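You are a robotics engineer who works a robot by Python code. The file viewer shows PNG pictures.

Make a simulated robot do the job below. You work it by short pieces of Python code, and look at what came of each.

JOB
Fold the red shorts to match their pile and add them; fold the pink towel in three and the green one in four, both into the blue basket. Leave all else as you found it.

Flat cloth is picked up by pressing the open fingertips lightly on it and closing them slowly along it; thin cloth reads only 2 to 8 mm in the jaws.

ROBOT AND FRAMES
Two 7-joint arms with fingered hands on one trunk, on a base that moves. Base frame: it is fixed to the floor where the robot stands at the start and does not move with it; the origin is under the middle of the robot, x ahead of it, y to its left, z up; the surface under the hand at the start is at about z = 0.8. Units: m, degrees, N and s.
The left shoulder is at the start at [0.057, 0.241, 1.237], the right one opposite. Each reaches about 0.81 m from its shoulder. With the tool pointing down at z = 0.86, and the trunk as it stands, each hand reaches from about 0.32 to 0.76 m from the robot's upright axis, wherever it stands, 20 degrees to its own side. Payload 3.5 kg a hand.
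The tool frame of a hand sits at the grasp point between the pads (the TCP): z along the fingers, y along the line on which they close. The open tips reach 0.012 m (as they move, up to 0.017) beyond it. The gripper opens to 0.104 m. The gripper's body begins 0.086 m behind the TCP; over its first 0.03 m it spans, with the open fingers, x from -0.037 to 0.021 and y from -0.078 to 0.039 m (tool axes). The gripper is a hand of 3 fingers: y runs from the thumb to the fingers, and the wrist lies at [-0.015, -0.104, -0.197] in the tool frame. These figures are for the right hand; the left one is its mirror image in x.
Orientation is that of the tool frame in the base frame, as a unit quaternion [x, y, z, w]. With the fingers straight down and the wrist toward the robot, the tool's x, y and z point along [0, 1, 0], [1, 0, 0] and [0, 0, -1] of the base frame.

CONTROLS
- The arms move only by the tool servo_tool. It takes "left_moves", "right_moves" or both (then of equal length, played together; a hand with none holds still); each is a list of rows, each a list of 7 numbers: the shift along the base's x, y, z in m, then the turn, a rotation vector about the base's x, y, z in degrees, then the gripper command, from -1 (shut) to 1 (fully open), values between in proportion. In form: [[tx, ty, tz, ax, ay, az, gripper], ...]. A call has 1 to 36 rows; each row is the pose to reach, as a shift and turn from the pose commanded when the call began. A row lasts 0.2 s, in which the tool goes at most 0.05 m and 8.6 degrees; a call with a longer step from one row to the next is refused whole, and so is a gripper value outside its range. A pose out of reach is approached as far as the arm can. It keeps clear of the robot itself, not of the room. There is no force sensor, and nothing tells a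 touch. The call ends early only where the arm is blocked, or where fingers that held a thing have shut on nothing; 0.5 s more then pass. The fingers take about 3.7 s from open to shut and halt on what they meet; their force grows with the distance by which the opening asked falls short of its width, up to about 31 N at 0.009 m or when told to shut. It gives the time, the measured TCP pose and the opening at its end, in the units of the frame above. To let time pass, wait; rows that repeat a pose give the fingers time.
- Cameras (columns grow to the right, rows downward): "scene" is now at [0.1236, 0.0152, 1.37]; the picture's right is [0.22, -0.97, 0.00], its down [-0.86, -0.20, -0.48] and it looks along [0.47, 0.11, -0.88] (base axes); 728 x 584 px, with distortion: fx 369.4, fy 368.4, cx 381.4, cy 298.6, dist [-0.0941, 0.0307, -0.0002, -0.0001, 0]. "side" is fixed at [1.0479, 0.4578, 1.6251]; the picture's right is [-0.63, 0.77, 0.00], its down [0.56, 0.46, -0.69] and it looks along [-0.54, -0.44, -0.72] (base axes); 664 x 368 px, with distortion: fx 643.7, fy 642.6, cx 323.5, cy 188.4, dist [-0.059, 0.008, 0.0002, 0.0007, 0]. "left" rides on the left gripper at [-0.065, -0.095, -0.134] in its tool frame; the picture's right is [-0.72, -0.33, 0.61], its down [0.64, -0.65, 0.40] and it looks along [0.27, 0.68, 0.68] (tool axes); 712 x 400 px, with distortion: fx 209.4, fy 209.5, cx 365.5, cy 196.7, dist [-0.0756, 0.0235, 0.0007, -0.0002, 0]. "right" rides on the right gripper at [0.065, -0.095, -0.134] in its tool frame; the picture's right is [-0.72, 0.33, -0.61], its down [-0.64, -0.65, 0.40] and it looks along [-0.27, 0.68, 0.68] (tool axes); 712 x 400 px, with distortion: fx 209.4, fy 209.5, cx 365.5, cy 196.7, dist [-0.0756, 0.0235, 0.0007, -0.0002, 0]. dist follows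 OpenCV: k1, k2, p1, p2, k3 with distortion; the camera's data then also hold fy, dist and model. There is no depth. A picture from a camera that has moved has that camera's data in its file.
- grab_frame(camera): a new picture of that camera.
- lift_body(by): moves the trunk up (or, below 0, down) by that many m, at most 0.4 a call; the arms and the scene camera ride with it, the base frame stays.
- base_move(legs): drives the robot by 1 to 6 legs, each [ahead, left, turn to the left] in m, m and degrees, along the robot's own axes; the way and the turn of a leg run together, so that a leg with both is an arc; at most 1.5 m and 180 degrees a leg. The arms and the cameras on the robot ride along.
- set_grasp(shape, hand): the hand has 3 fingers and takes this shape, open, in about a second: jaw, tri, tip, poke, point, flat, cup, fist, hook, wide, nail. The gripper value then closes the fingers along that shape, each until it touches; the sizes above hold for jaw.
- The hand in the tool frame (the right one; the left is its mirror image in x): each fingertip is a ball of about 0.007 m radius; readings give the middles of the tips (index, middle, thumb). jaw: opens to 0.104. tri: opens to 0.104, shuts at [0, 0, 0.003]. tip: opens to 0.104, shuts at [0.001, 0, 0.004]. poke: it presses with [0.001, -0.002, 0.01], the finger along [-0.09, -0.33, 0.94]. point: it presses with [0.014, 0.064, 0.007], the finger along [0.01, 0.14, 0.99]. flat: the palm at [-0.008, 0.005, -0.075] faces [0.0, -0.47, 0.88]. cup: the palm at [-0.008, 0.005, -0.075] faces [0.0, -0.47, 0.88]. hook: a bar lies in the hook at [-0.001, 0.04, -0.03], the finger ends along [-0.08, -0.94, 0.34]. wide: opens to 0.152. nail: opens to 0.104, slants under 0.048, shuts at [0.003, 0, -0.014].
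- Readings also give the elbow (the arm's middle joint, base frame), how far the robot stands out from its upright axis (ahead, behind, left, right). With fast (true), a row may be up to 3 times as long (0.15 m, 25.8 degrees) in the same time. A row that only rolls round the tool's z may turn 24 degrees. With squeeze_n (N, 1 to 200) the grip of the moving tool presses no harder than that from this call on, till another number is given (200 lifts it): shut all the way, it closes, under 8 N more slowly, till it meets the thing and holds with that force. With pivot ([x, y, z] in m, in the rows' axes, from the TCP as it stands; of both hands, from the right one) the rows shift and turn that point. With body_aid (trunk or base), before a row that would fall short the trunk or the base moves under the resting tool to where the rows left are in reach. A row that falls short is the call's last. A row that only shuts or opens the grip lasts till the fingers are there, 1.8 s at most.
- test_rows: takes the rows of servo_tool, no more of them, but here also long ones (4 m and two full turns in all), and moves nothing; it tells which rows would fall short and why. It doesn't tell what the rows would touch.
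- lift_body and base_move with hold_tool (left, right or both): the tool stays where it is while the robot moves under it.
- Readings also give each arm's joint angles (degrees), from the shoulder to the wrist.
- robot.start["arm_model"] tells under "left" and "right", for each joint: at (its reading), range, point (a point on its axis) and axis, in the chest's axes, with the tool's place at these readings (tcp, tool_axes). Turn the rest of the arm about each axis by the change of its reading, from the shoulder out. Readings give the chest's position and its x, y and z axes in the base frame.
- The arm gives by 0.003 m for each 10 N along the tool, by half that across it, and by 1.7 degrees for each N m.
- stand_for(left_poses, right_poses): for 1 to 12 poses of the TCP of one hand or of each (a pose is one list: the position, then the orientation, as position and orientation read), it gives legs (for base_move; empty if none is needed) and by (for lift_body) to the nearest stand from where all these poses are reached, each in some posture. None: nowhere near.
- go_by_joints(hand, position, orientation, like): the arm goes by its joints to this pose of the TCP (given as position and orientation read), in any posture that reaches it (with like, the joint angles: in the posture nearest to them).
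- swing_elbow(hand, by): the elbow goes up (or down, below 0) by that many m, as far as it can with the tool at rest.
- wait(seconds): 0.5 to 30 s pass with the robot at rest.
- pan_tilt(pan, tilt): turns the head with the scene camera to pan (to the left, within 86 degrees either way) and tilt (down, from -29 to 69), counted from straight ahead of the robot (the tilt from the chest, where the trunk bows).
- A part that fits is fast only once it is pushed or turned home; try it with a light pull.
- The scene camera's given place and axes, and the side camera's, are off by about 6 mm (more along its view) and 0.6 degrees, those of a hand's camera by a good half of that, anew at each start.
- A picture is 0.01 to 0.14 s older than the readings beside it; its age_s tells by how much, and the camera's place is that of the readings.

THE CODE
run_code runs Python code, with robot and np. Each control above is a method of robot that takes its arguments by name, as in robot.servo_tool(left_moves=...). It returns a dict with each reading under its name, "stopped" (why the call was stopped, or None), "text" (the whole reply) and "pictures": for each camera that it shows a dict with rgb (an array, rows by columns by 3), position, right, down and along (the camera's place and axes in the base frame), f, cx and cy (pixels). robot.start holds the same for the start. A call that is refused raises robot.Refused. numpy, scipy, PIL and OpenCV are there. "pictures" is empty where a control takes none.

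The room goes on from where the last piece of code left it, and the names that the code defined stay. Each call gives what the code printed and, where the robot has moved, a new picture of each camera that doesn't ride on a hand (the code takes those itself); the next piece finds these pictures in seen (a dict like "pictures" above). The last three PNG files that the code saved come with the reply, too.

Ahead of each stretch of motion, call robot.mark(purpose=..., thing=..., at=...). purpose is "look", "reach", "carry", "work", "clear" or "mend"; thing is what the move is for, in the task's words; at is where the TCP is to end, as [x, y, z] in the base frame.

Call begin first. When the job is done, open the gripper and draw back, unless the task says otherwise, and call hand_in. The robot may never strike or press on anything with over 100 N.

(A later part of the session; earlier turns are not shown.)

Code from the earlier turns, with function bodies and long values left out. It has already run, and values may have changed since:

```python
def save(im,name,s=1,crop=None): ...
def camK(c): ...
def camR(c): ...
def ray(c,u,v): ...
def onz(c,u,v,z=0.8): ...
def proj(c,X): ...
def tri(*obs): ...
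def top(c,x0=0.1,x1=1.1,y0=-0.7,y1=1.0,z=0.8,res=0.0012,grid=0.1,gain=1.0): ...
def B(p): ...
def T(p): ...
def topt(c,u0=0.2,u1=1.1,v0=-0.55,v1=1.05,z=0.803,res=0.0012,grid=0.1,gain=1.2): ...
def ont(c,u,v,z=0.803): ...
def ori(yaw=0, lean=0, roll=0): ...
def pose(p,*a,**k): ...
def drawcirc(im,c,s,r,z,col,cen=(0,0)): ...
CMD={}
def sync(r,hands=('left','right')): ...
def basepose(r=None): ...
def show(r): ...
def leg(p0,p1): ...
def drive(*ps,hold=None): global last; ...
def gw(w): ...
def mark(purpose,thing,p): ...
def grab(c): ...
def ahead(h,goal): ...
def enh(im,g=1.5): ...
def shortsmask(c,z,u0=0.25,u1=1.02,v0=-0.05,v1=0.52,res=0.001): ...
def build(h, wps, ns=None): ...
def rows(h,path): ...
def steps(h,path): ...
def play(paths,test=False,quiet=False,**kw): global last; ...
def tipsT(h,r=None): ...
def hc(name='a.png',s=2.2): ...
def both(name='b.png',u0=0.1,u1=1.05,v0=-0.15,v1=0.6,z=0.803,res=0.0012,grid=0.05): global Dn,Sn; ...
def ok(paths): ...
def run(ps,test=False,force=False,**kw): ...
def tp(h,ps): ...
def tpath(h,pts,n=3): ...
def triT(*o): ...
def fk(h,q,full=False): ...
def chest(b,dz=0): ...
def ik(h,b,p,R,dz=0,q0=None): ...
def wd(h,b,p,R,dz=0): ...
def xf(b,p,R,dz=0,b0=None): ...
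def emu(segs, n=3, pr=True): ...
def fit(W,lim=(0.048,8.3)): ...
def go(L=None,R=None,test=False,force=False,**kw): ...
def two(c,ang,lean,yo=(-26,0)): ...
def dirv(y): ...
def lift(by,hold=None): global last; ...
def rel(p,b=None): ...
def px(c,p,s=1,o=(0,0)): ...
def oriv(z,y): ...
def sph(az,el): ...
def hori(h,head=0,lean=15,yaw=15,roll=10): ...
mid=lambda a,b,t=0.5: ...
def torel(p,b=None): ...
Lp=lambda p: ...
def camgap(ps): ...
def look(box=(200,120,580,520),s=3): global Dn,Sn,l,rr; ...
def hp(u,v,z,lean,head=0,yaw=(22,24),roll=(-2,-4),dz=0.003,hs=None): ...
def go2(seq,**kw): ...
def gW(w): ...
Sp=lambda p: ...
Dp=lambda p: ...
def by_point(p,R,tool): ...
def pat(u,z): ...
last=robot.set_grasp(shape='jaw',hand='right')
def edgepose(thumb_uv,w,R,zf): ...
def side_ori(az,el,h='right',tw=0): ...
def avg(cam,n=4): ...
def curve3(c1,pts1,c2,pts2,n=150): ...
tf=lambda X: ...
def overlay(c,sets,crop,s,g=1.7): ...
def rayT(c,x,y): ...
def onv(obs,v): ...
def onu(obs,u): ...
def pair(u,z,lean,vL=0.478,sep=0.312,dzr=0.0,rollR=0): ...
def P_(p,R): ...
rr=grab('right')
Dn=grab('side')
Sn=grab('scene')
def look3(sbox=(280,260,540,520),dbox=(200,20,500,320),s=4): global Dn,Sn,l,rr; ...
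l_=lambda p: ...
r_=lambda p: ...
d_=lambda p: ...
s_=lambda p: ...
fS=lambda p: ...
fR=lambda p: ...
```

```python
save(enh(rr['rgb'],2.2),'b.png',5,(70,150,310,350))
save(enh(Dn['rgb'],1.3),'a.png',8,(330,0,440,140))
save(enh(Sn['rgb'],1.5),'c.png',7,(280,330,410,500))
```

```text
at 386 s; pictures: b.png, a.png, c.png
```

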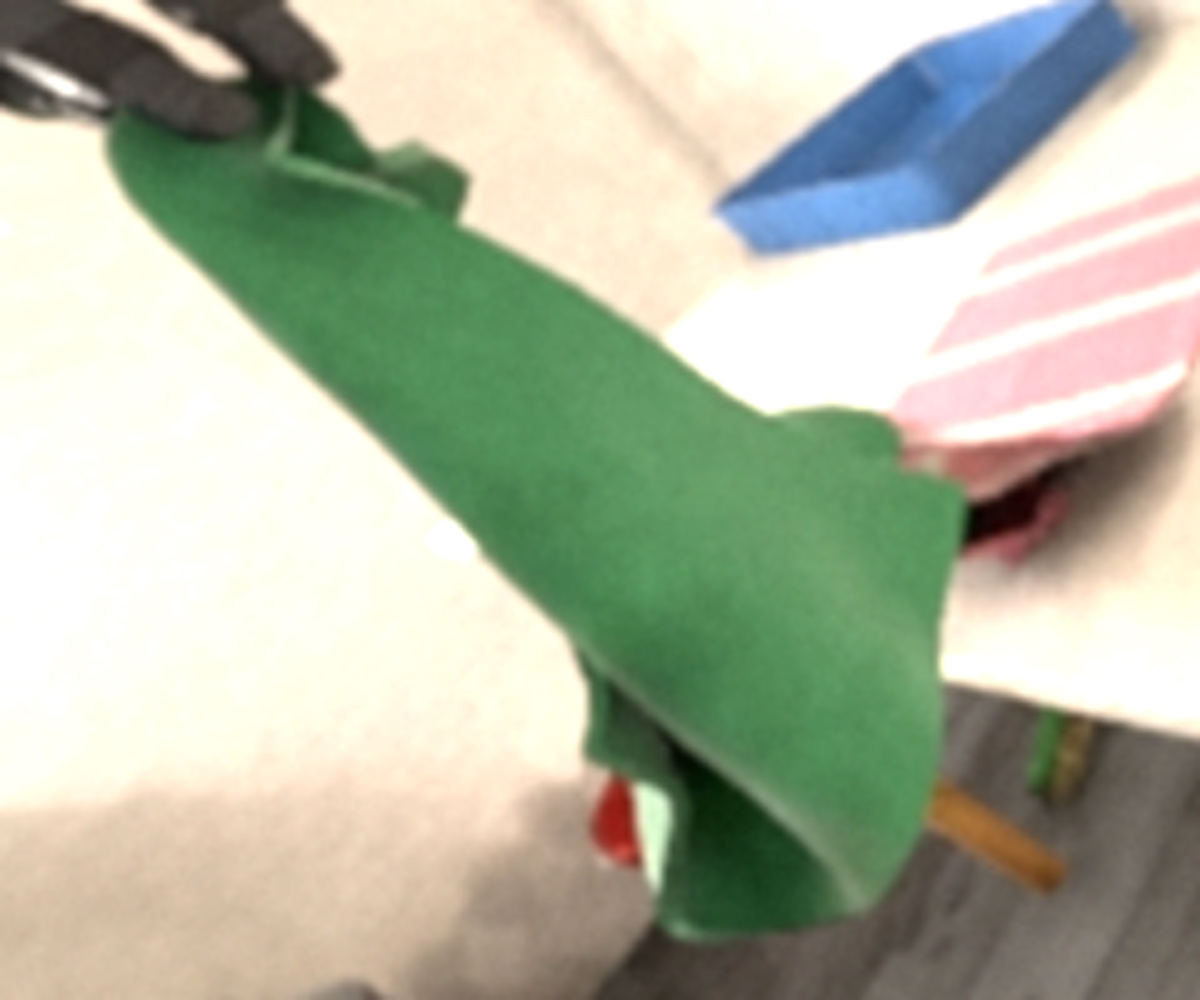

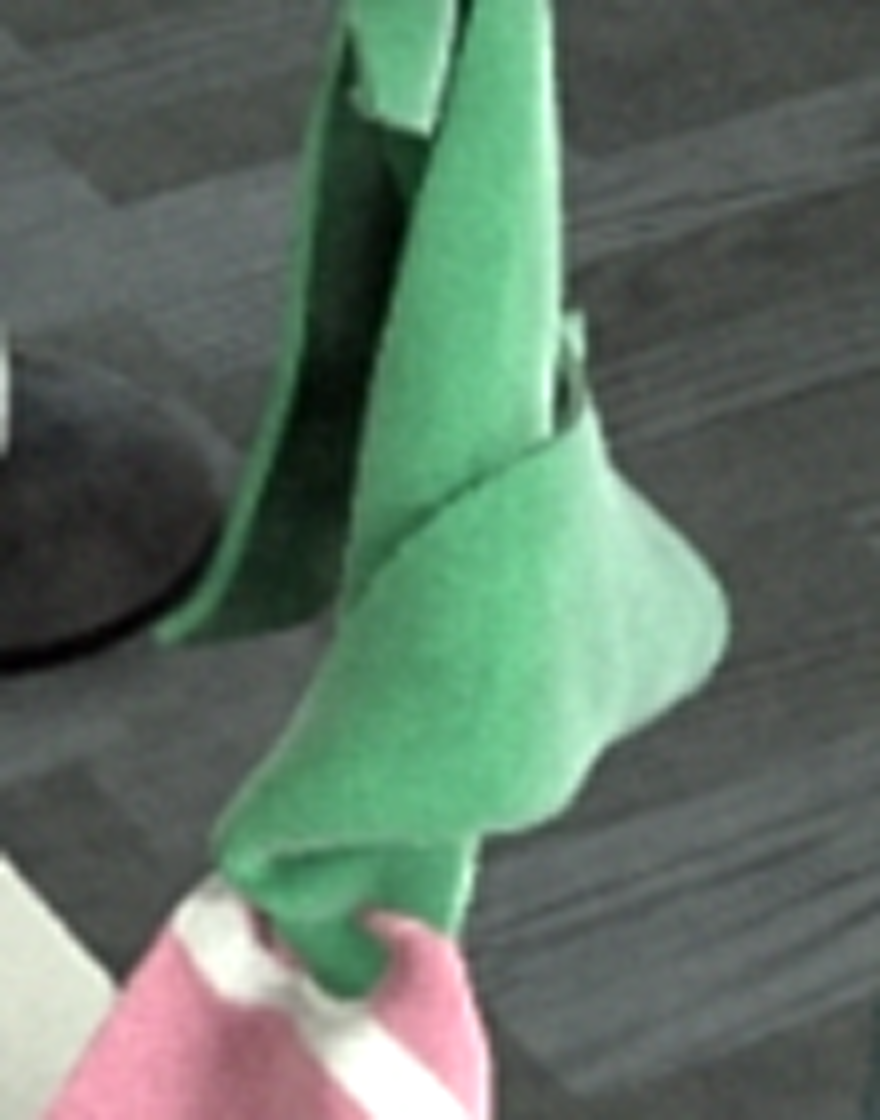

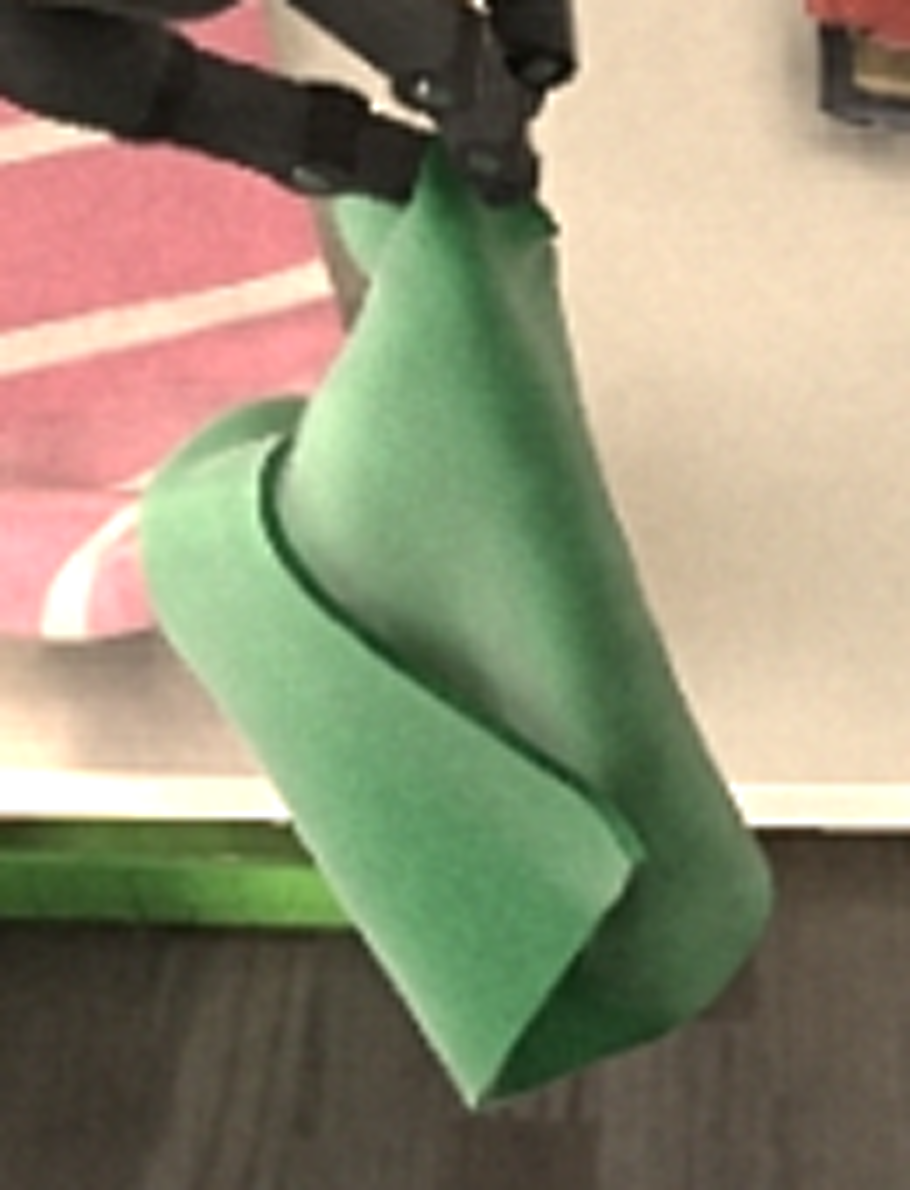

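```python
fD=lambda p:px(Dn,p,8,(330,0)); fR=lambda p:px(rr,p,5,(70,150)); fS=lambda p:px(Sn,p,7,(280,330))
print('G3',triT(fD((158,638)),fR((968,488))))
e1=curve3(fD,[(158,638),(205,600),(250,480),(295,350),(310,180),(340,30)],fR,[(968,488),(900,470),(770,415),(660,340),(560,275),(450,220),(270,155)])
print()
e2=curve3(fD,[(200,642),(260,640),(330,620)],fR,[(968,488),(955,560),(940,650),(940,760),(915,850),(870,910)])
print()
e3=curve3(fS,[(772,890),(740,970),(690,1025),(590,1070),(478,1105)],fR,[(940,650),(940,760),(915,850),(870,910),(780,930),(680,938)])
print('G4',triT(fS((640,855)),fR((588,755))))
print('knot',triT(fD((220,860)),fR((900,440))))
```

```text
G3 (array([0.305 , 0.0191, 0.9329]), array([0.0038, 0.0038]))
(158, 638) -> [968. 488.] [0.305  0.0191 0.9329] [0.0038 0.0038]
(205, 600) -> [949. 483.] [0.2981 0.0199 0.9407] [0.0001 0.0001]
(250, 480) -> [868. 456.] [0.2868 0.019  0.9686] [0.0002 0.0002]
(295, 350) -> [773. 416.] [0.2767 0.0185 0.9988] [0.0001 0.0001]
(310, 180) -> [671. 348.] [0.2697 0.01   1.0344] [0.0001 0.0001]
(340, 30) -> [548. 269.] [0.2638 0.0088 1.0679] [0.0001 0.0001]

(200, 642) -> [967. 495.] [0.3001 0.0221 0.9314] [0. 0.]
(260, 640) -> [955. 558.] [0.2815 0.0179 0.9226] [0. 0.]
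(330, 620) -> [941. 645.] [0.2564 0.0084 0.9134] [0.0001 0.0001]

(772, 890) -> [924. 818.] [ 0.2129 -0.0185  0.9017] [0.0001 0.0001]
(740, 970) -> [890. 883.] [ 0.1967 -0.0108  0.8934] [0.0001 0.0001]
(690, 1025) -> [817. 922.] [0.1815 0.0009 0.8984] [0. 0.]
(590, 1070) -> [680. 938.] [0.1648 0.023  0.9162] [0.0006 0.0006]
(478, 1105) -> [680. 938.] [0.1632 0.0491 0.9003] [0.0011 0.0011]
G4 (array([0.188 , 0.0112, 0.9749]), array([0.0006, 0.0006]))
knot (array([0.3285, 0.0902, 0.9294]), array([0.0059, 0.0059]))
at 386 s; pictures: none, as the robot has not moved
```

```python
Rg=ori(100,15,18)
print(T(Rg.apply(np.eye(3))))
pg=np.array([0.279,0.016,0.942]); pre=pg+np.array([0.058,0.008,0.008])
path=[((0.36,-0.07,0.99),ori(75,25,25),gw(0.042),12),(pre,Rg,gw(0.042),5)]
go(R=path+[(pg,Rg,None,4)],test=True)
```

```text
[[-0.95344384 -0.24301886  0.1785684 ]
 [-0.16862604  0.92052694  0.35241369]
 [-0.2500202   0.30589538 -0.91865005]]
{'right': (np.float64(0.0269), np.float64(6.53))} right hand would fall short: row 10, 11, 12, 13, 14, 15, 16, 17, 18, 19, 20, 21 (row 10: the arm is stretched; short by 0.013 m and 6.0 degrees; the last pose is in reach with the trunk moved by -0.1 m; with body_aid the robot looks for a place from which the rows are in reach)
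at 387 s; pictures: scene, side
```

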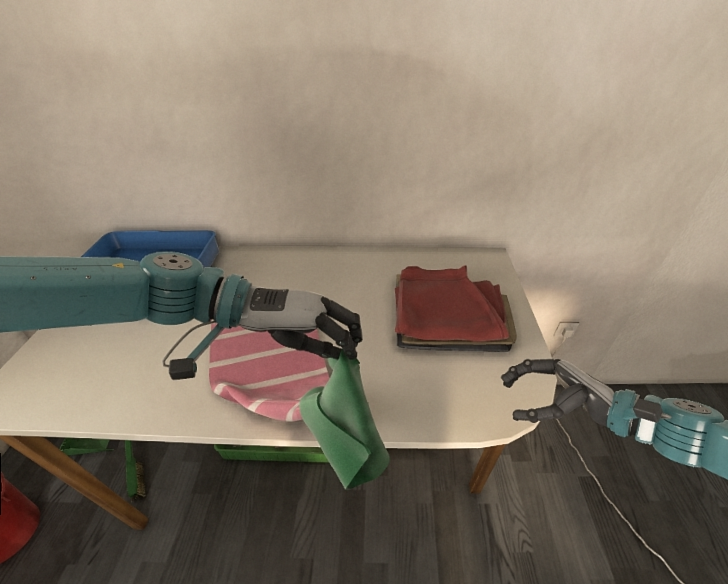

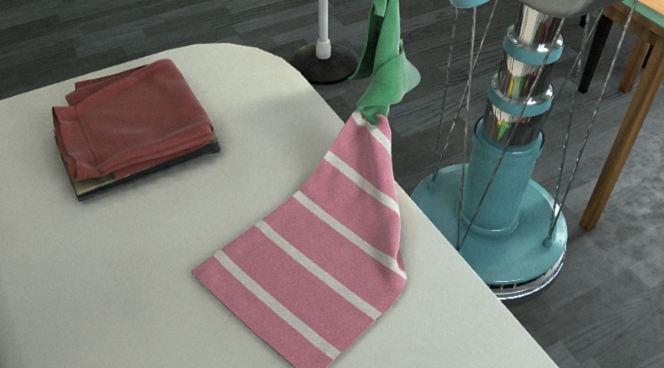

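```python
b0=tuple(basepose())
cur=lambda h:(CMD[h][0],CMD[h][1])
for b,dz in [(b0,-0.1),(b0,-0.14),((-0.12,-0.0,0),0),((-0.09,0.0,0),0),((-0.13,-0.0,0),-0.05)]:
    print(b,dz)
    emu([(b,dz,{'left':cur('left'),'right':((0.36,-0.07,0.99),ori(75,25,25))}),(b,dz,{'left':cur('left'),'right':(pre,Rg)}),(b,dz,{'left':cur('left'),'right':(pg,Rg)})],n=6)
```

```text
(np.float64(-0.180255333224888), np.float64(-0.005840791383416111), np.float64(0.09999999999999787)) -0.1
False right hand would fall short: row 8, 9, 10, 11, 12, 13, 14, 15 (row 8: the arm is stretched; short by 0.01 m and 2.0 degrees; another posture of the arm reaches the last pose; with body_aid the robot looks for a place from which the rows are in reach)
(np.float64(-0.180255333224888), np.float64(-0.005840791383416111), np.float64(0.09999999999999787)) -0.14
False right hand would fall short: row 9, 10, 11, 12, 13, 14 (row 9: the arm is stretched; short by 0.008 m and 2.0 degrees; another posture of the arm reaches the last pose; with body_aid the robot looks for a place from which the rows are in reach)
(-0.12, -0.0, 0) 0
False right hand would fall short: row 11, 12, 13 (row 11: joint 4 at its end (1 is at the shoulder); short by 0.008 m and 2.0 degrees; another posture of the arm reaches the last pose; with body_aid the robot looks for a place from which the rows are in reach)
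(-0.09, 0.0, 0) 0
True 
(-0.13, -0.0, 0) -0.05
True
at 387 s; pictures: scene, side
```

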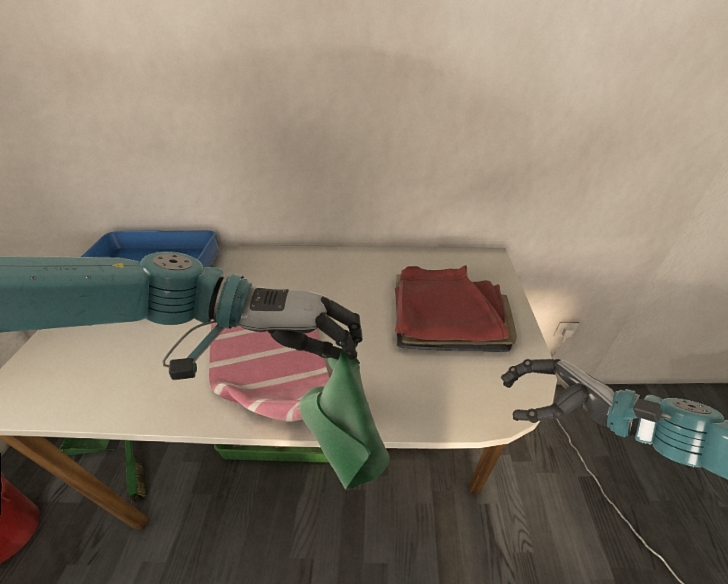

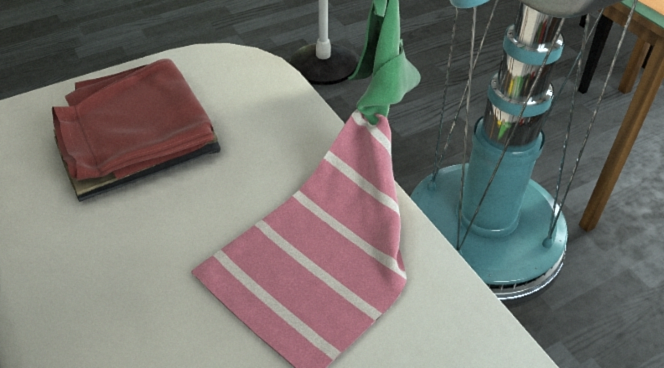

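```python
mark('reach','green towel',pg)
drive((-0.09,0.0,0),hold='left')
r=go(R=[((0.36,-0.07,0.99),ori(75,25,25),gw(0.042),10),(pre,Rg,gw(0.042),5)])
look3((240,280,480,580),(240,0,440,180),4)
```

```text
t 390.0 stopped None base [-0.088  0.002  0.4  ] chest [-0.073  0.     1.349]
  left [0.2615 0.0455 1.1201] w 0.0038 q [93.9, 53.2, -117.4, 119.5, -2.7, 19.1, 65.9] elb [0.15 0.47 1.34]
  right [ 0.3639 -0.2103  0.9999] w 0.0497 q [32.7, 62.5, -65.2, 91.5, -8.1, 20.2, 136.1] elb [ 0.04 -0.5   1.21]
t 394.2 stopped None base [-0.088  0.002  0.4  ] chest [-0.072 -0.     1.349]
  left [0.2618 0.0451 1.1201] w 0.0038 q [94.0, 53.2, -117.4, 119.5, -2.7, 19.1, 65.9] elb [0.15 0.47 1.34]
  right [0.3373 0.0244 0.9496] w 0.0414 q [64.1, 6.3, -86.2, 40.7, -50.8, 70.6, 99.6] elb [ 0.22 -0.24  1.21]
at 395 s; pictures: scene, side, b.png, a.png, c.png
```

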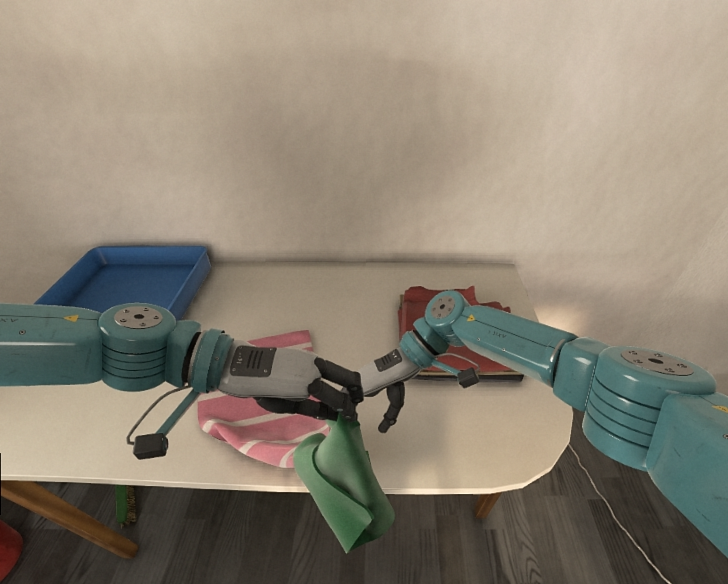

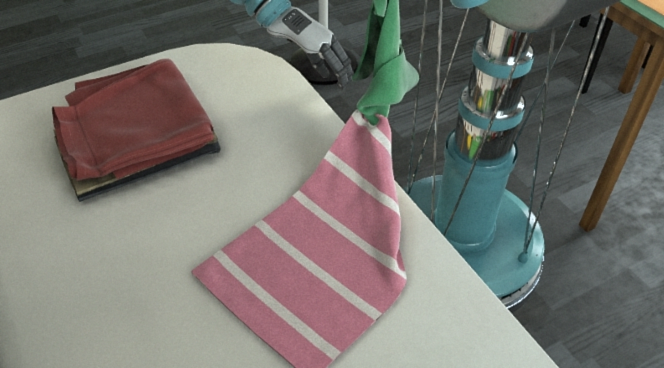

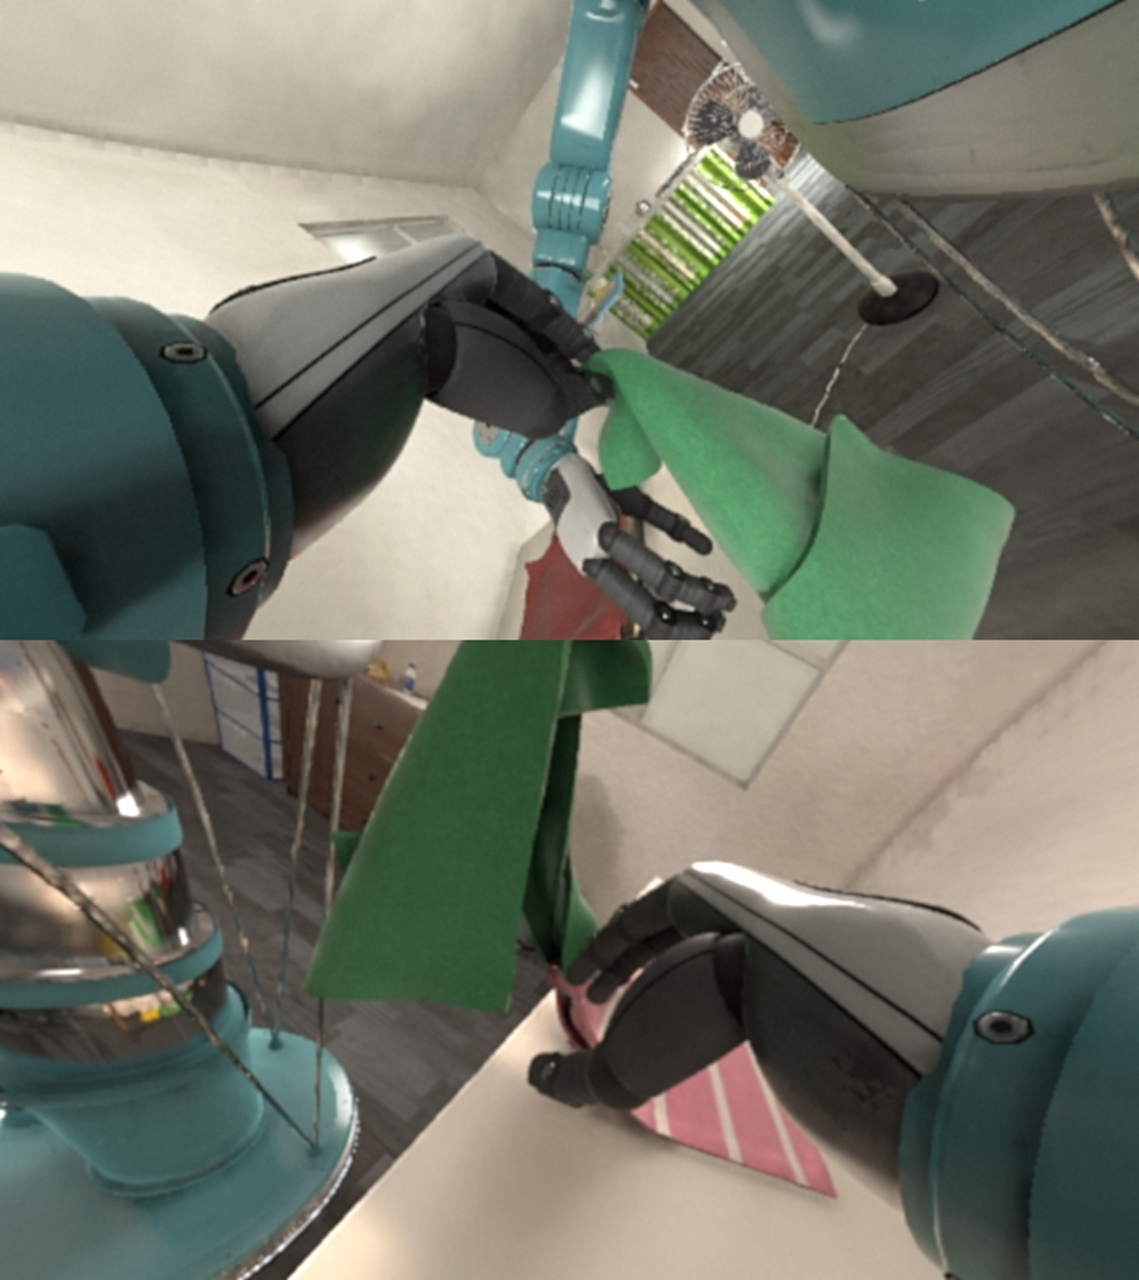

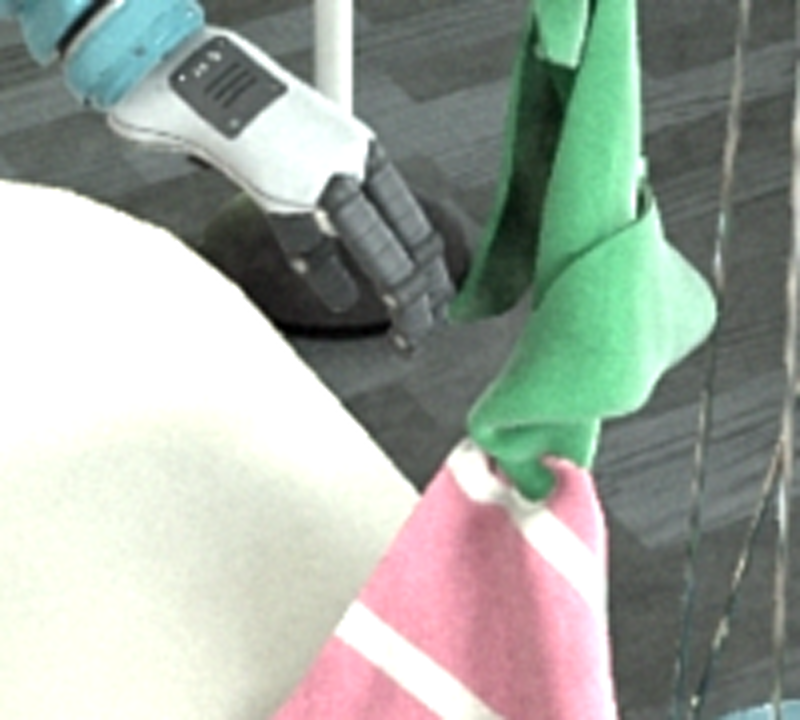

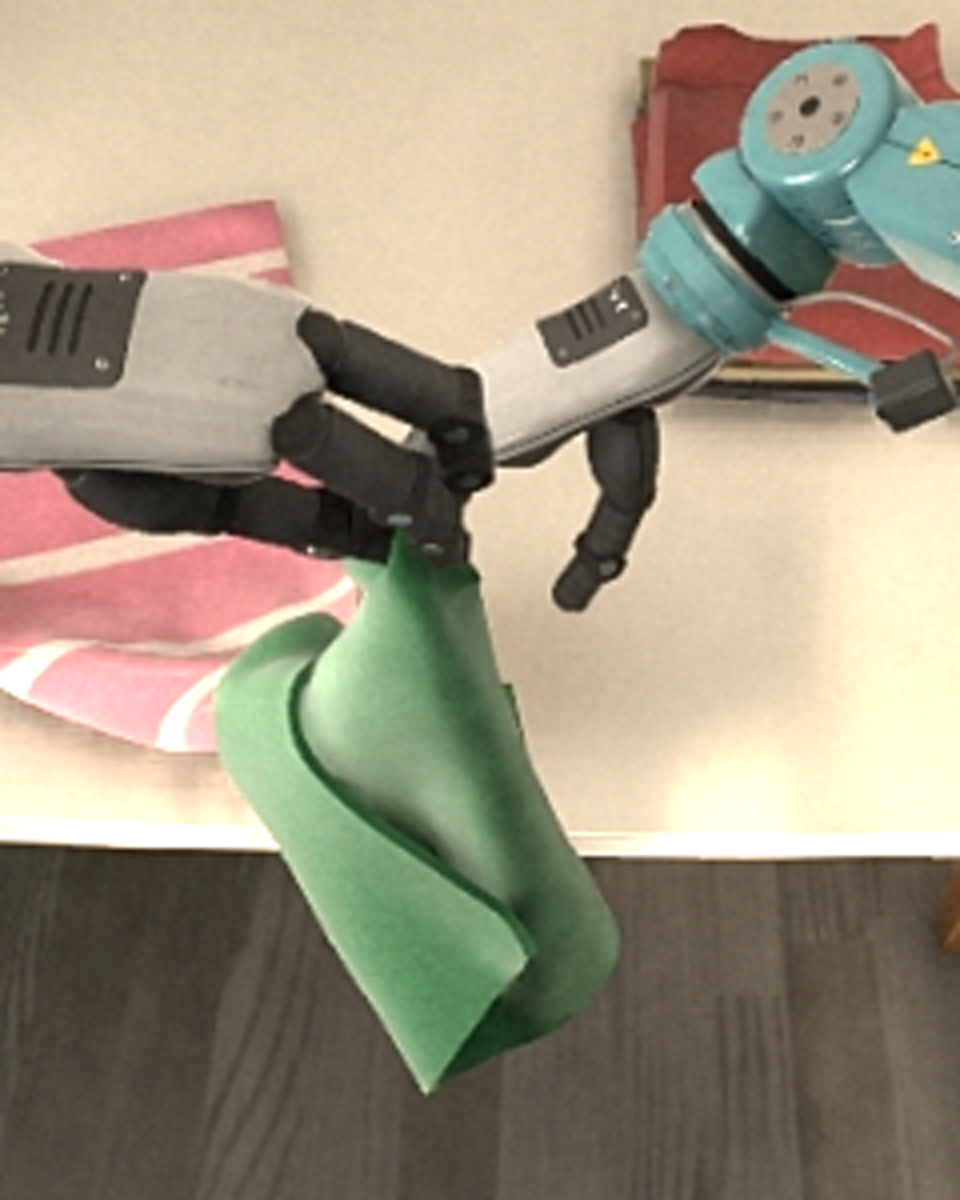

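```python
fD=lambda p:px(Dn,p,4,(240,0)); fR=lambda p:px(rr,(p[0],p[1]-640),1.6); fS=lambda p:px(Sn,p,4,(240,280))
print(triT(fD((450,318)),fR((508,1011))))
print(triT(fS((512,684)),fR((508,1011))))
print(triT(fS((512,684)),fR((508,1011)),fD((450,318))))
curve3(fD,[(475,280),(495,225),(510,160),(520,70)],fR,[(508,1011),(515,960),(525,900),(540,820),(556,720)])
curve3(fD,[(480,318),(510,310)],fR,[(508,1011),(450,1003),(380,1000),(310,995)])
print(tipsT('right'))
print(triT(fS((572,595)),fR((545,1075))))
```

```text
(array([0.3038, 0.0189, 0.9318]), array([0.0004, 0.0004]))
(array([0.3028, 0.0244, 0.9259]), array([0.0003, 0.0003]))
(array([0.3028, 0.0215, 0.9307]), array([0.0034, 0.0016, 0.0028]))
(475, 280) -> [514. 967.] [0.2951 0.0254 0.9539] [0.0001 0.0001]
(495, 225) -> [522. 917.] [0.2876 0.0274 0.9816] [0.0001 0.0001]
(510, 160) -> [534. 854.] [0.2813 0.027  1.0126] [0.0001 0.0001]
(520, 70) -> [550. 758.] [0.2752 0.0213 1.0514] [0.0001 0.0001]
(480, 318) -> [ 469. 1006.] [0.2843 0.0141 0.9222] [0.0001 0.0001]
(510, 310) -> [ 424. 1002.] [0.2623 0.005  0.9131] [0.0001 0.0001]
[[ 0.32548331  0.05008429  0.95565362]
 [ 0.34119632  0.05456161  0.94960096]
 [ 0.34135839 -0.00165195  0.93849513]]
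(array([3.403e-01, 1.000e-04, 9.307e-01]), array([0.0002, 0.0002]))
at 395 s; pictures: none, as the robot has not moved
```

```python
pg=np.array([0.280,0.019,0.942])
r=go(R=[(pg,Rg,gw(0.036),5),(None,None,gw(0.004),6),(None,None,-1,1),(None,None,-1,1)])
look3((240,280,480,580),(240,0,440,180),4)
```

```text
t 398.6 stopped None base [-0.088  0.002  0.4  ] chest [-0.072  0.     1.349]
  left [0.2618 0.0452 1.12  ] w 0.0038 q [93.9, 53.2, -117.4, 119.5, -2.7, 19.1, 65.9] elb [0.15 0.47 1.34]
  right [0.28   0.0189 0.9423] w 0.0048 q [61.4, 18.0, -89.4, 66.5, -54.4, 58.5, 108.9] elb [ 0.2  -0.31  1.2 ]
at 399 s; pictures: scene, side, b.png, a.png, c.png
```

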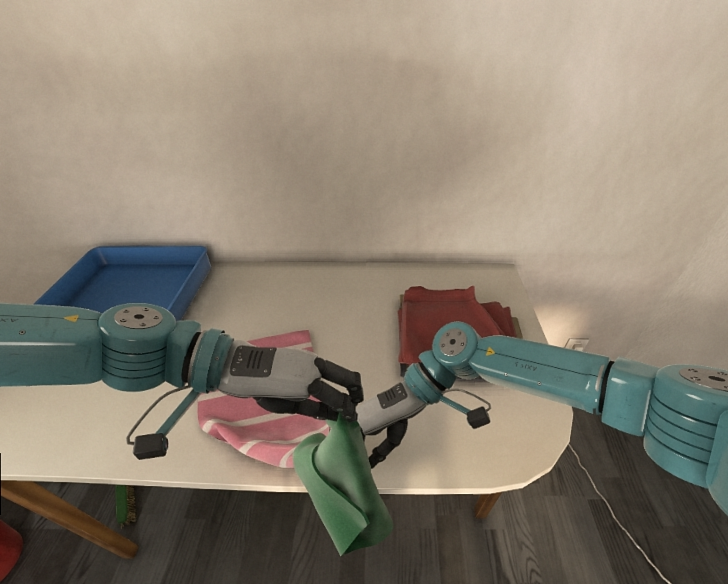

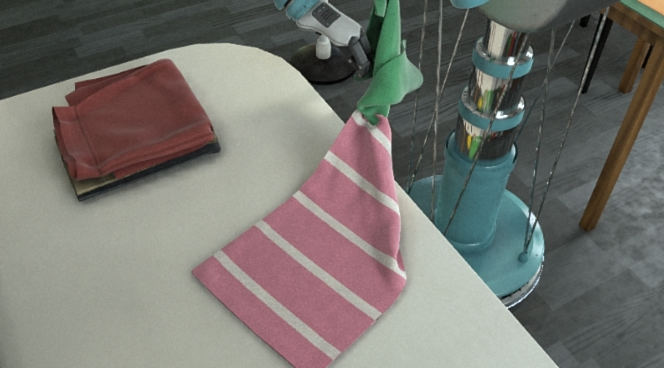

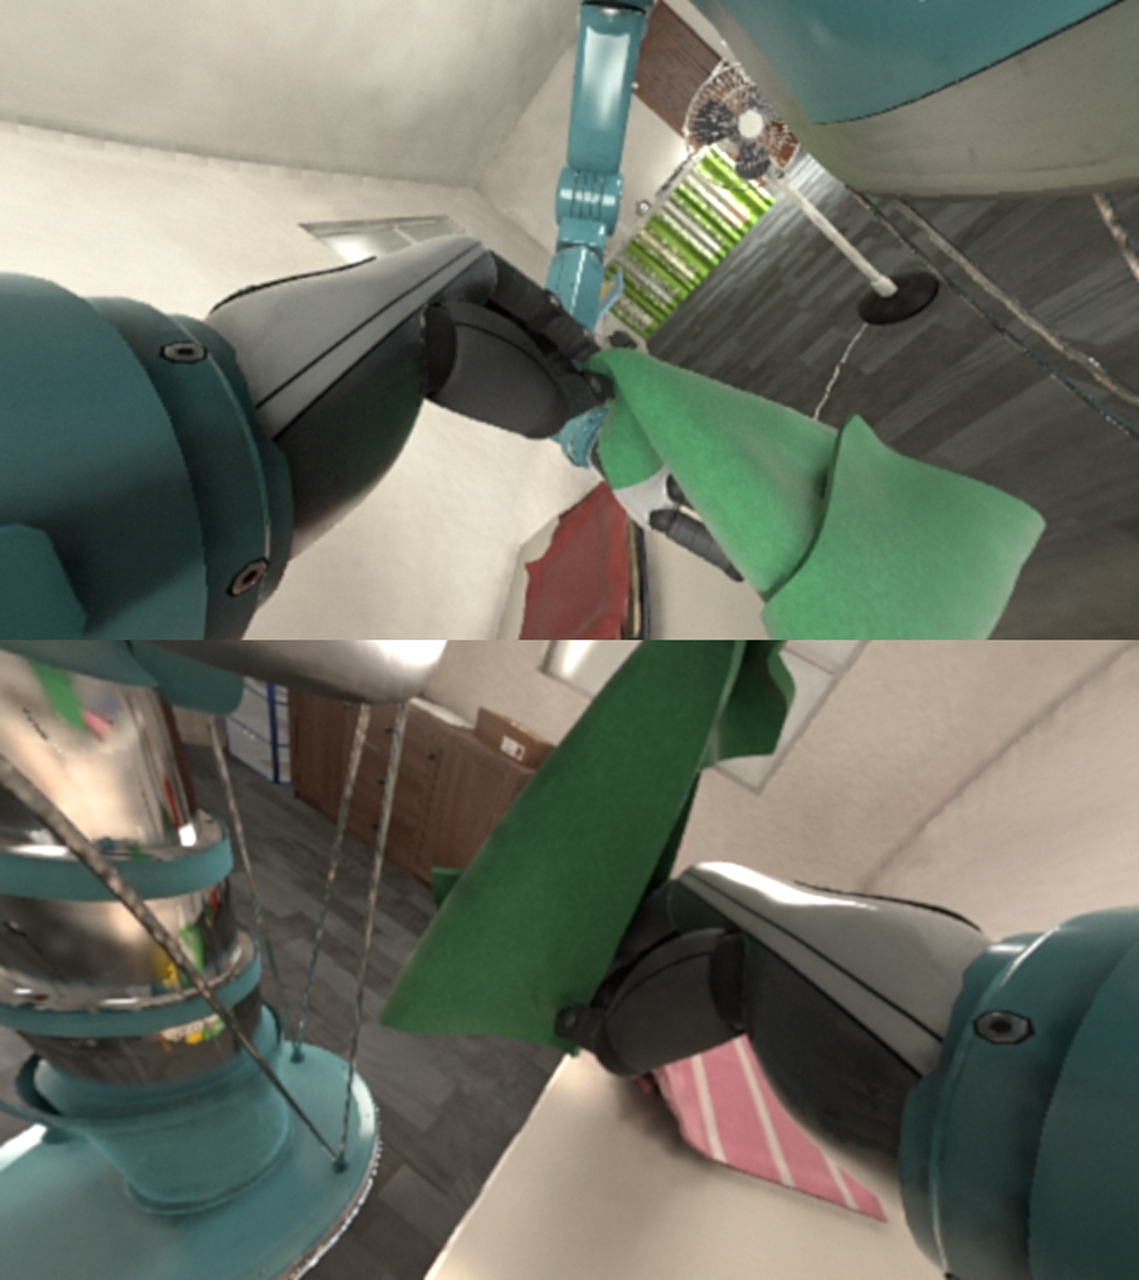

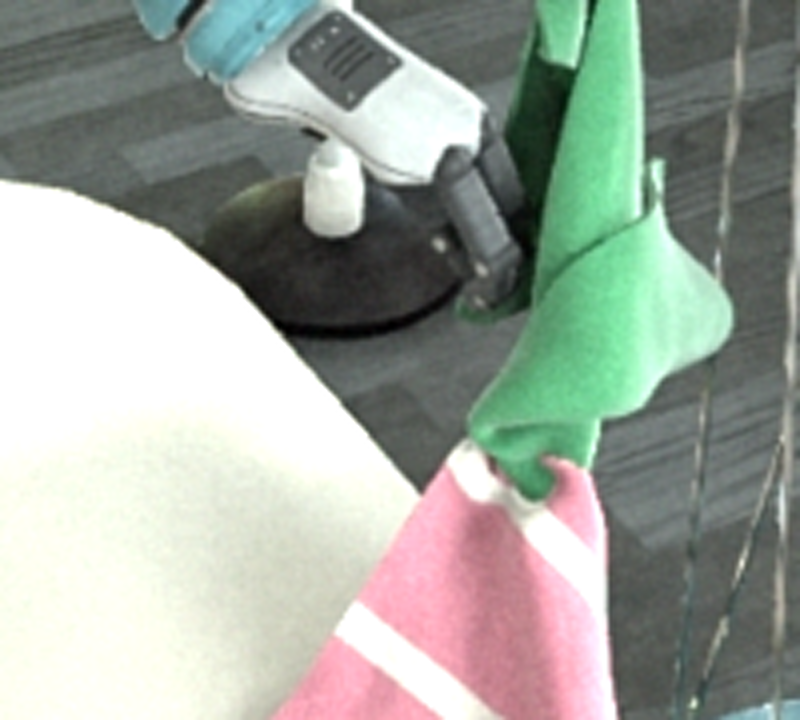

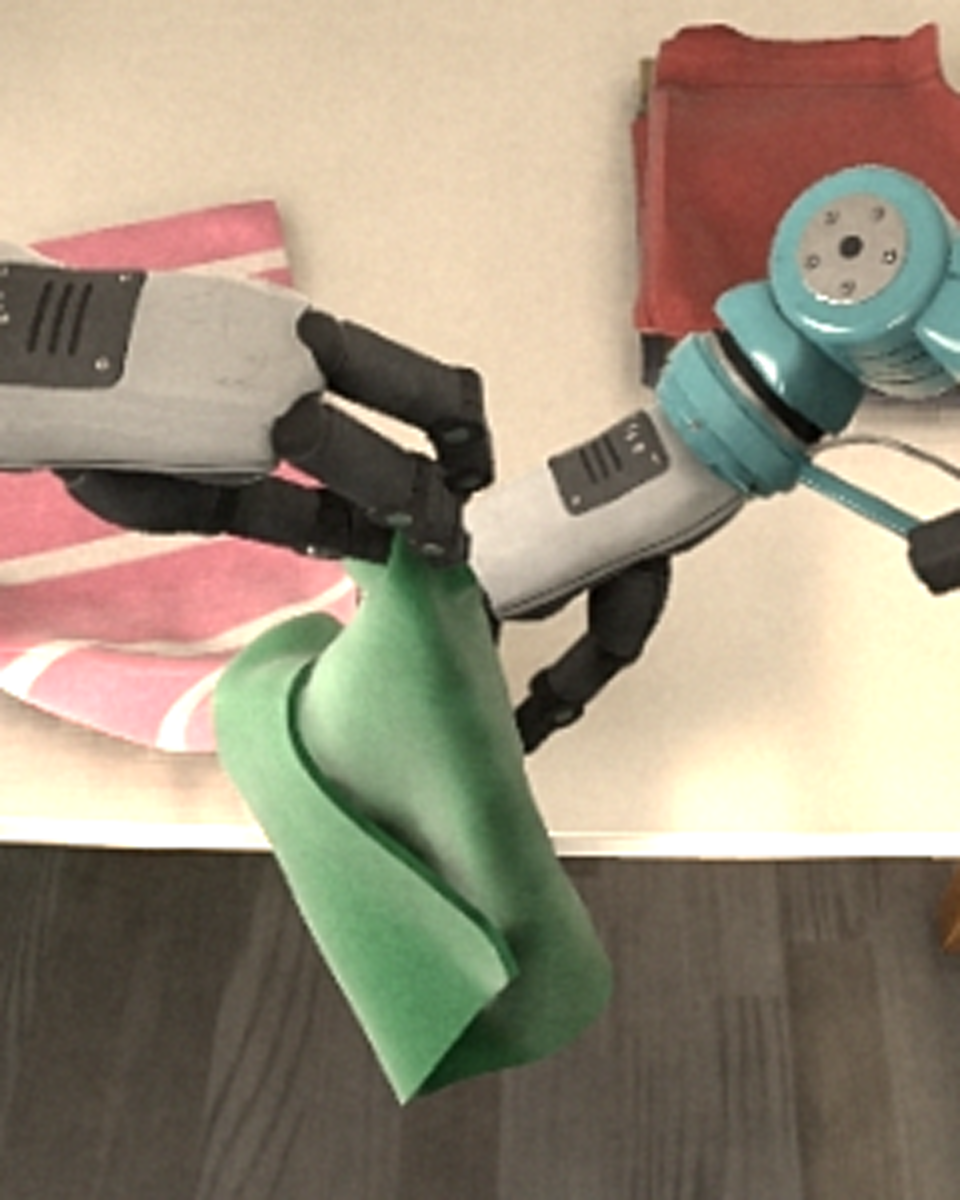

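```python
mark('work','green towel',(0.25,-0.095,1.12))
Lw=[((0.258,0.055,1.12),None,None,6),((0.25,0.07,1.12),None,None,6),((0.245,0.085,1.12),None,None,6)]
Rw=[((0.27,-0.045,0.972),ori(70,18,5),None,6),((0.255,-0.09,1.04),ori(35,20,-10),None,6),((0.245,-0.097,1.115),ori(5,22,-18),None,6)]
ps=fit({'left':Lw,'right':Rw}); print([round(np.linalg.norm(a[0]-b[0]),3) for a,b in zip(ps['left'],ps['right'])],camgap(ps))
if run(ps,test=True):
    r=run(ps)
    look3((240,300,520,584),(240,0,460,200),4)
```

```text
[np.float64(0.181), np.float64(0.18), np.float64(0.18), np.float64(0.179), np.float64(0.179), np.float64(0.179), np.float64(0.179), np.float64(0.179), np.float64(0.179), np.float64(0.179), np.float64(0.18), np.float64(0.179), np.float64(0.178), np.float64(0.178), np.float64(0.178), np.float64(0.179), np.float64(0.18), np.float64(0.182)] 0.254
{'left': (np.float64(0.0031), np.float64(0.0)), 'right': (np.float64(0.0151), np.float64(7.05))} right hand would fall short: row 13, 14, 15, 16, 17, 18 (row 13: joint 4 at its end (1 is at the shoulder); short by 0.012 m and 5.0 degrees; the last pose is in reach with the trunk moved by 0.2 m; with body_aid the robot looks for a place from which the rows are in reach)
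at 399 s; pictures: scene, side
```

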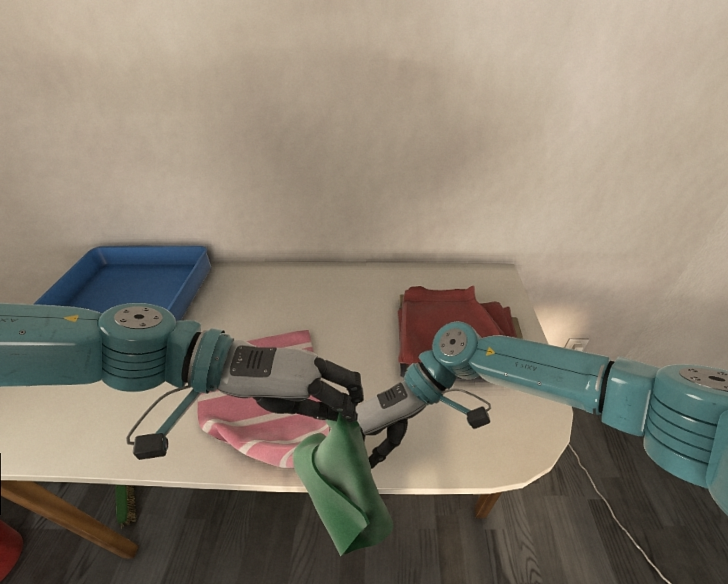

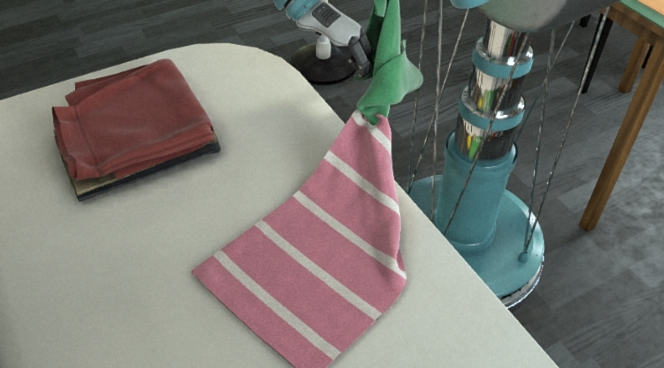

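```python
b1=(-0.19,-0.02,0); bb=tuple(basepose())
L1=((0.255,0.06,1.12),CMD['left'][1]); R1=((0.268,-0.058,0.985),ori(62,20,0))
L2=((0.25,0.072,1.12),CMD['left'][1]); R2=((0.255,-0.092,1.05),ori(32,25,-10))
L3=((0.245,0.085,1.12),CMD['left'][1]); R3=((0.245,-0.097,1.115),ori(5,30,-15))
emu([(bb,0,{'left':L1,'right':R1}),(b1,0,{'left':L1,'right':R1}),(b1,0,{'left':L2,'right':R2}),(b1,0,{'left':L3,'right':R3})],n=6)
```

```text
True
at 399 s; pictures: scene, side
```

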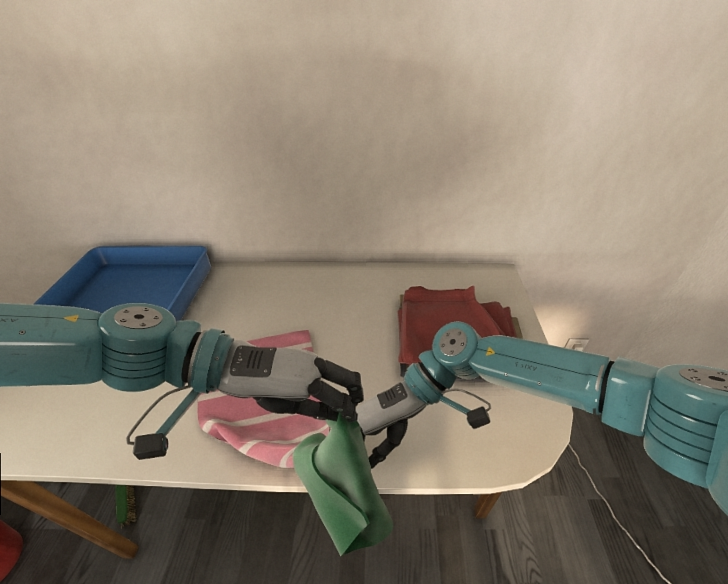

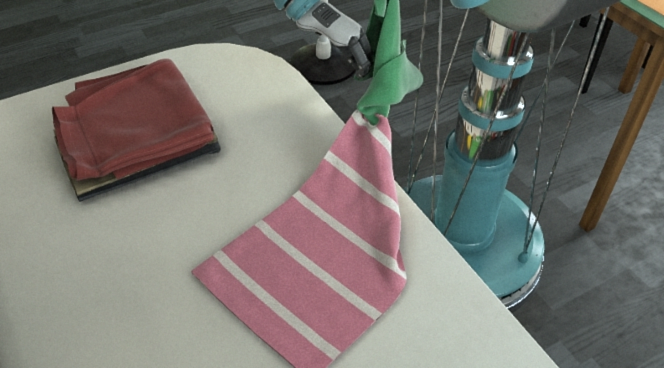

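```python
r=go(L=[L1+(None,7)],R=[R1+(None,7)])
drive(b1,hold='both')
r=go(L=[L2+(None,5),L3+(None,5)],R=[R2+(None,5),R3+(None,5)])
look3((220,280,520,560),(240,0,460,200),4)
```

```text
t 401.0 stopped None base [-0.088  0.002  0.4  ] chest [-0.072  0.     1.348]
  left [0.255  0.0595 1.1197] w 0.0038 q [94.7, 56.3, -118.6, 120.9, -3.7, 20.5, 65.6] elb [0.13 0.48 1.34]
  right [ 0.2687 -0.0589  0.9844] w 0.0021 q [19.7, 44.7, -50.1, 121.4, -131.3, 37.6, 171.3] elb [ 0.04 -0.44  1.13]
t 404.2 stopped None base [-0.19  -0.021 -0.1  ] chest [-0.173 -0.021  1.348]
  left [0.2562 0.06   1.1194] w 0.0038 q [93.5, 48.1, -114.9, 95.5, -1.3, 38.0, 67.3] elb [0.07 0.43 1.34]
  right [ 0.2688 -0.0585  0.9846] w 0.002 q [35.1, 33.1, -53.0, 99.4, -116.9, 39.1, 158.8] elb [ 0.   -0.41  1.13]
Traceback (most recent call last):
  File "code141", line 3, in <module>
    r=go(L=[L2+(None,5),L3+(None,5)],R=[R2+(None,5),R3+(None,5)])
  File "code22", line 16, in go
    return run(ps,test,force,**kw)
  File "code12", line 18, in run
    if not good and not force: raise RuntimeError(t)
                               ^^^^^^^^^^^^^^^^^^^^^
RuntimeError: right hand would fall short: row 5, 6, 7, 8, 9, 10 (row 5: joint 5, 7 at its end (1 is at the shoulder); short by 0.015 m and 8.0 degrees; another posture of the arm reaches the last pose; with body_aid the robot looks for a place from which the rows are in reach)
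at 405 s; pictures: scene, side
```

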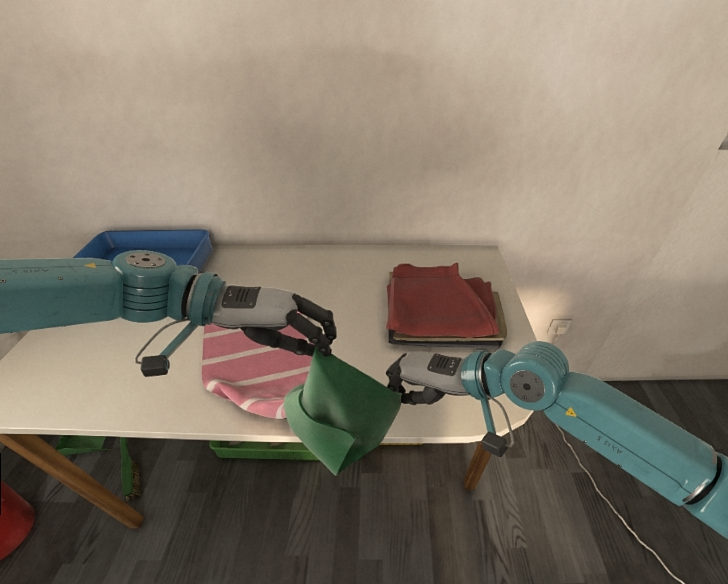

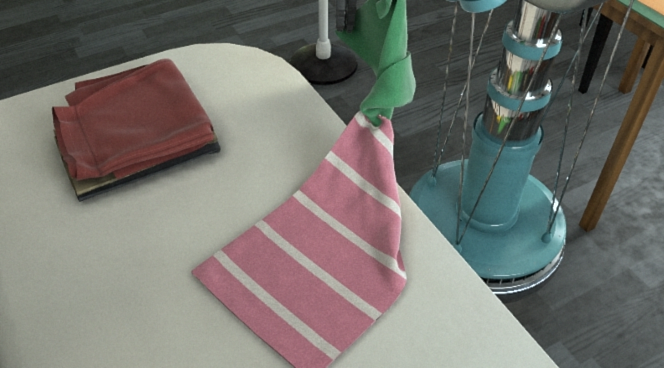

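```python
am=robot.start['arm_model']['right']
print(am)
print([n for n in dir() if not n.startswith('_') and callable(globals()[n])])
look3((220,280,520,560),(240,0,460,200),4)
```

```text
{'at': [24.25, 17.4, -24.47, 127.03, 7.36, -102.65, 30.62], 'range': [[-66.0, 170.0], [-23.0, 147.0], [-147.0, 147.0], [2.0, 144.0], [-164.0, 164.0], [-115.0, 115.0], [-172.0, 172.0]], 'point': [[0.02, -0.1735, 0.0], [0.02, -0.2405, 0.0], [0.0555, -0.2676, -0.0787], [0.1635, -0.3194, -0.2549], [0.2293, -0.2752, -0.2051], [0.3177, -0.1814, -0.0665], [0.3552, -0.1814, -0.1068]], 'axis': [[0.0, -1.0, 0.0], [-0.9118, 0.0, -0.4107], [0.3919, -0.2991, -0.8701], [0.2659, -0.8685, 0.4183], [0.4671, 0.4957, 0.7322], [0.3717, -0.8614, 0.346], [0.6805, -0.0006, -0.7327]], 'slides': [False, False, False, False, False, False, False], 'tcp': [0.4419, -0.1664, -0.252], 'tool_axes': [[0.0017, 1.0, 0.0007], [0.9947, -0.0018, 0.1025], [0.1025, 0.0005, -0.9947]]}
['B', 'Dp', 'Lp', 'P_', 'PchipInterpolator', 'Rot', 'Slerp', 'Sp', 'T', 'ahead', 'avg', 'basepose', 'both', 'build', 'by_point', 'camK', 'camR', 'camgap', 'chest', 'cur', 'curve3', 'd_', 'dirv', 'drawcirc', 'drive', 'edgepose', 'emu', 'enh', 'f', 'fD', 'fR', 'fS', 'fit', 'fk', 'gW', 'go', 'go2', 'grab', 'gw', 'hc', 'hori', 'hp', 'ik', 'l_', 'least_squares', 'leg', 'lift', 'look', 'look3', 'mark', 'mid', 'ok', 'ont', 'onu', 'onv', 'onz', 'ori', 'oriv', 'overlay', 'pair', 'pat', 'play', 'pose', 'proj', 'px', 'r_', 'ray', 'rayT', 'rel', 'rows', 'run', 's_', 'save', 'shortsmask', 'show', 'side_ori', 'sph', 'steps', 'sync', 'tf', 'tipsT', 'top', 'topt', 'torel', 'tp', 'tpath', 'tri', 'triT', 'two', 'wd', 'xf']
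at 405 s; pictures: b.png, a.png, c.png
```

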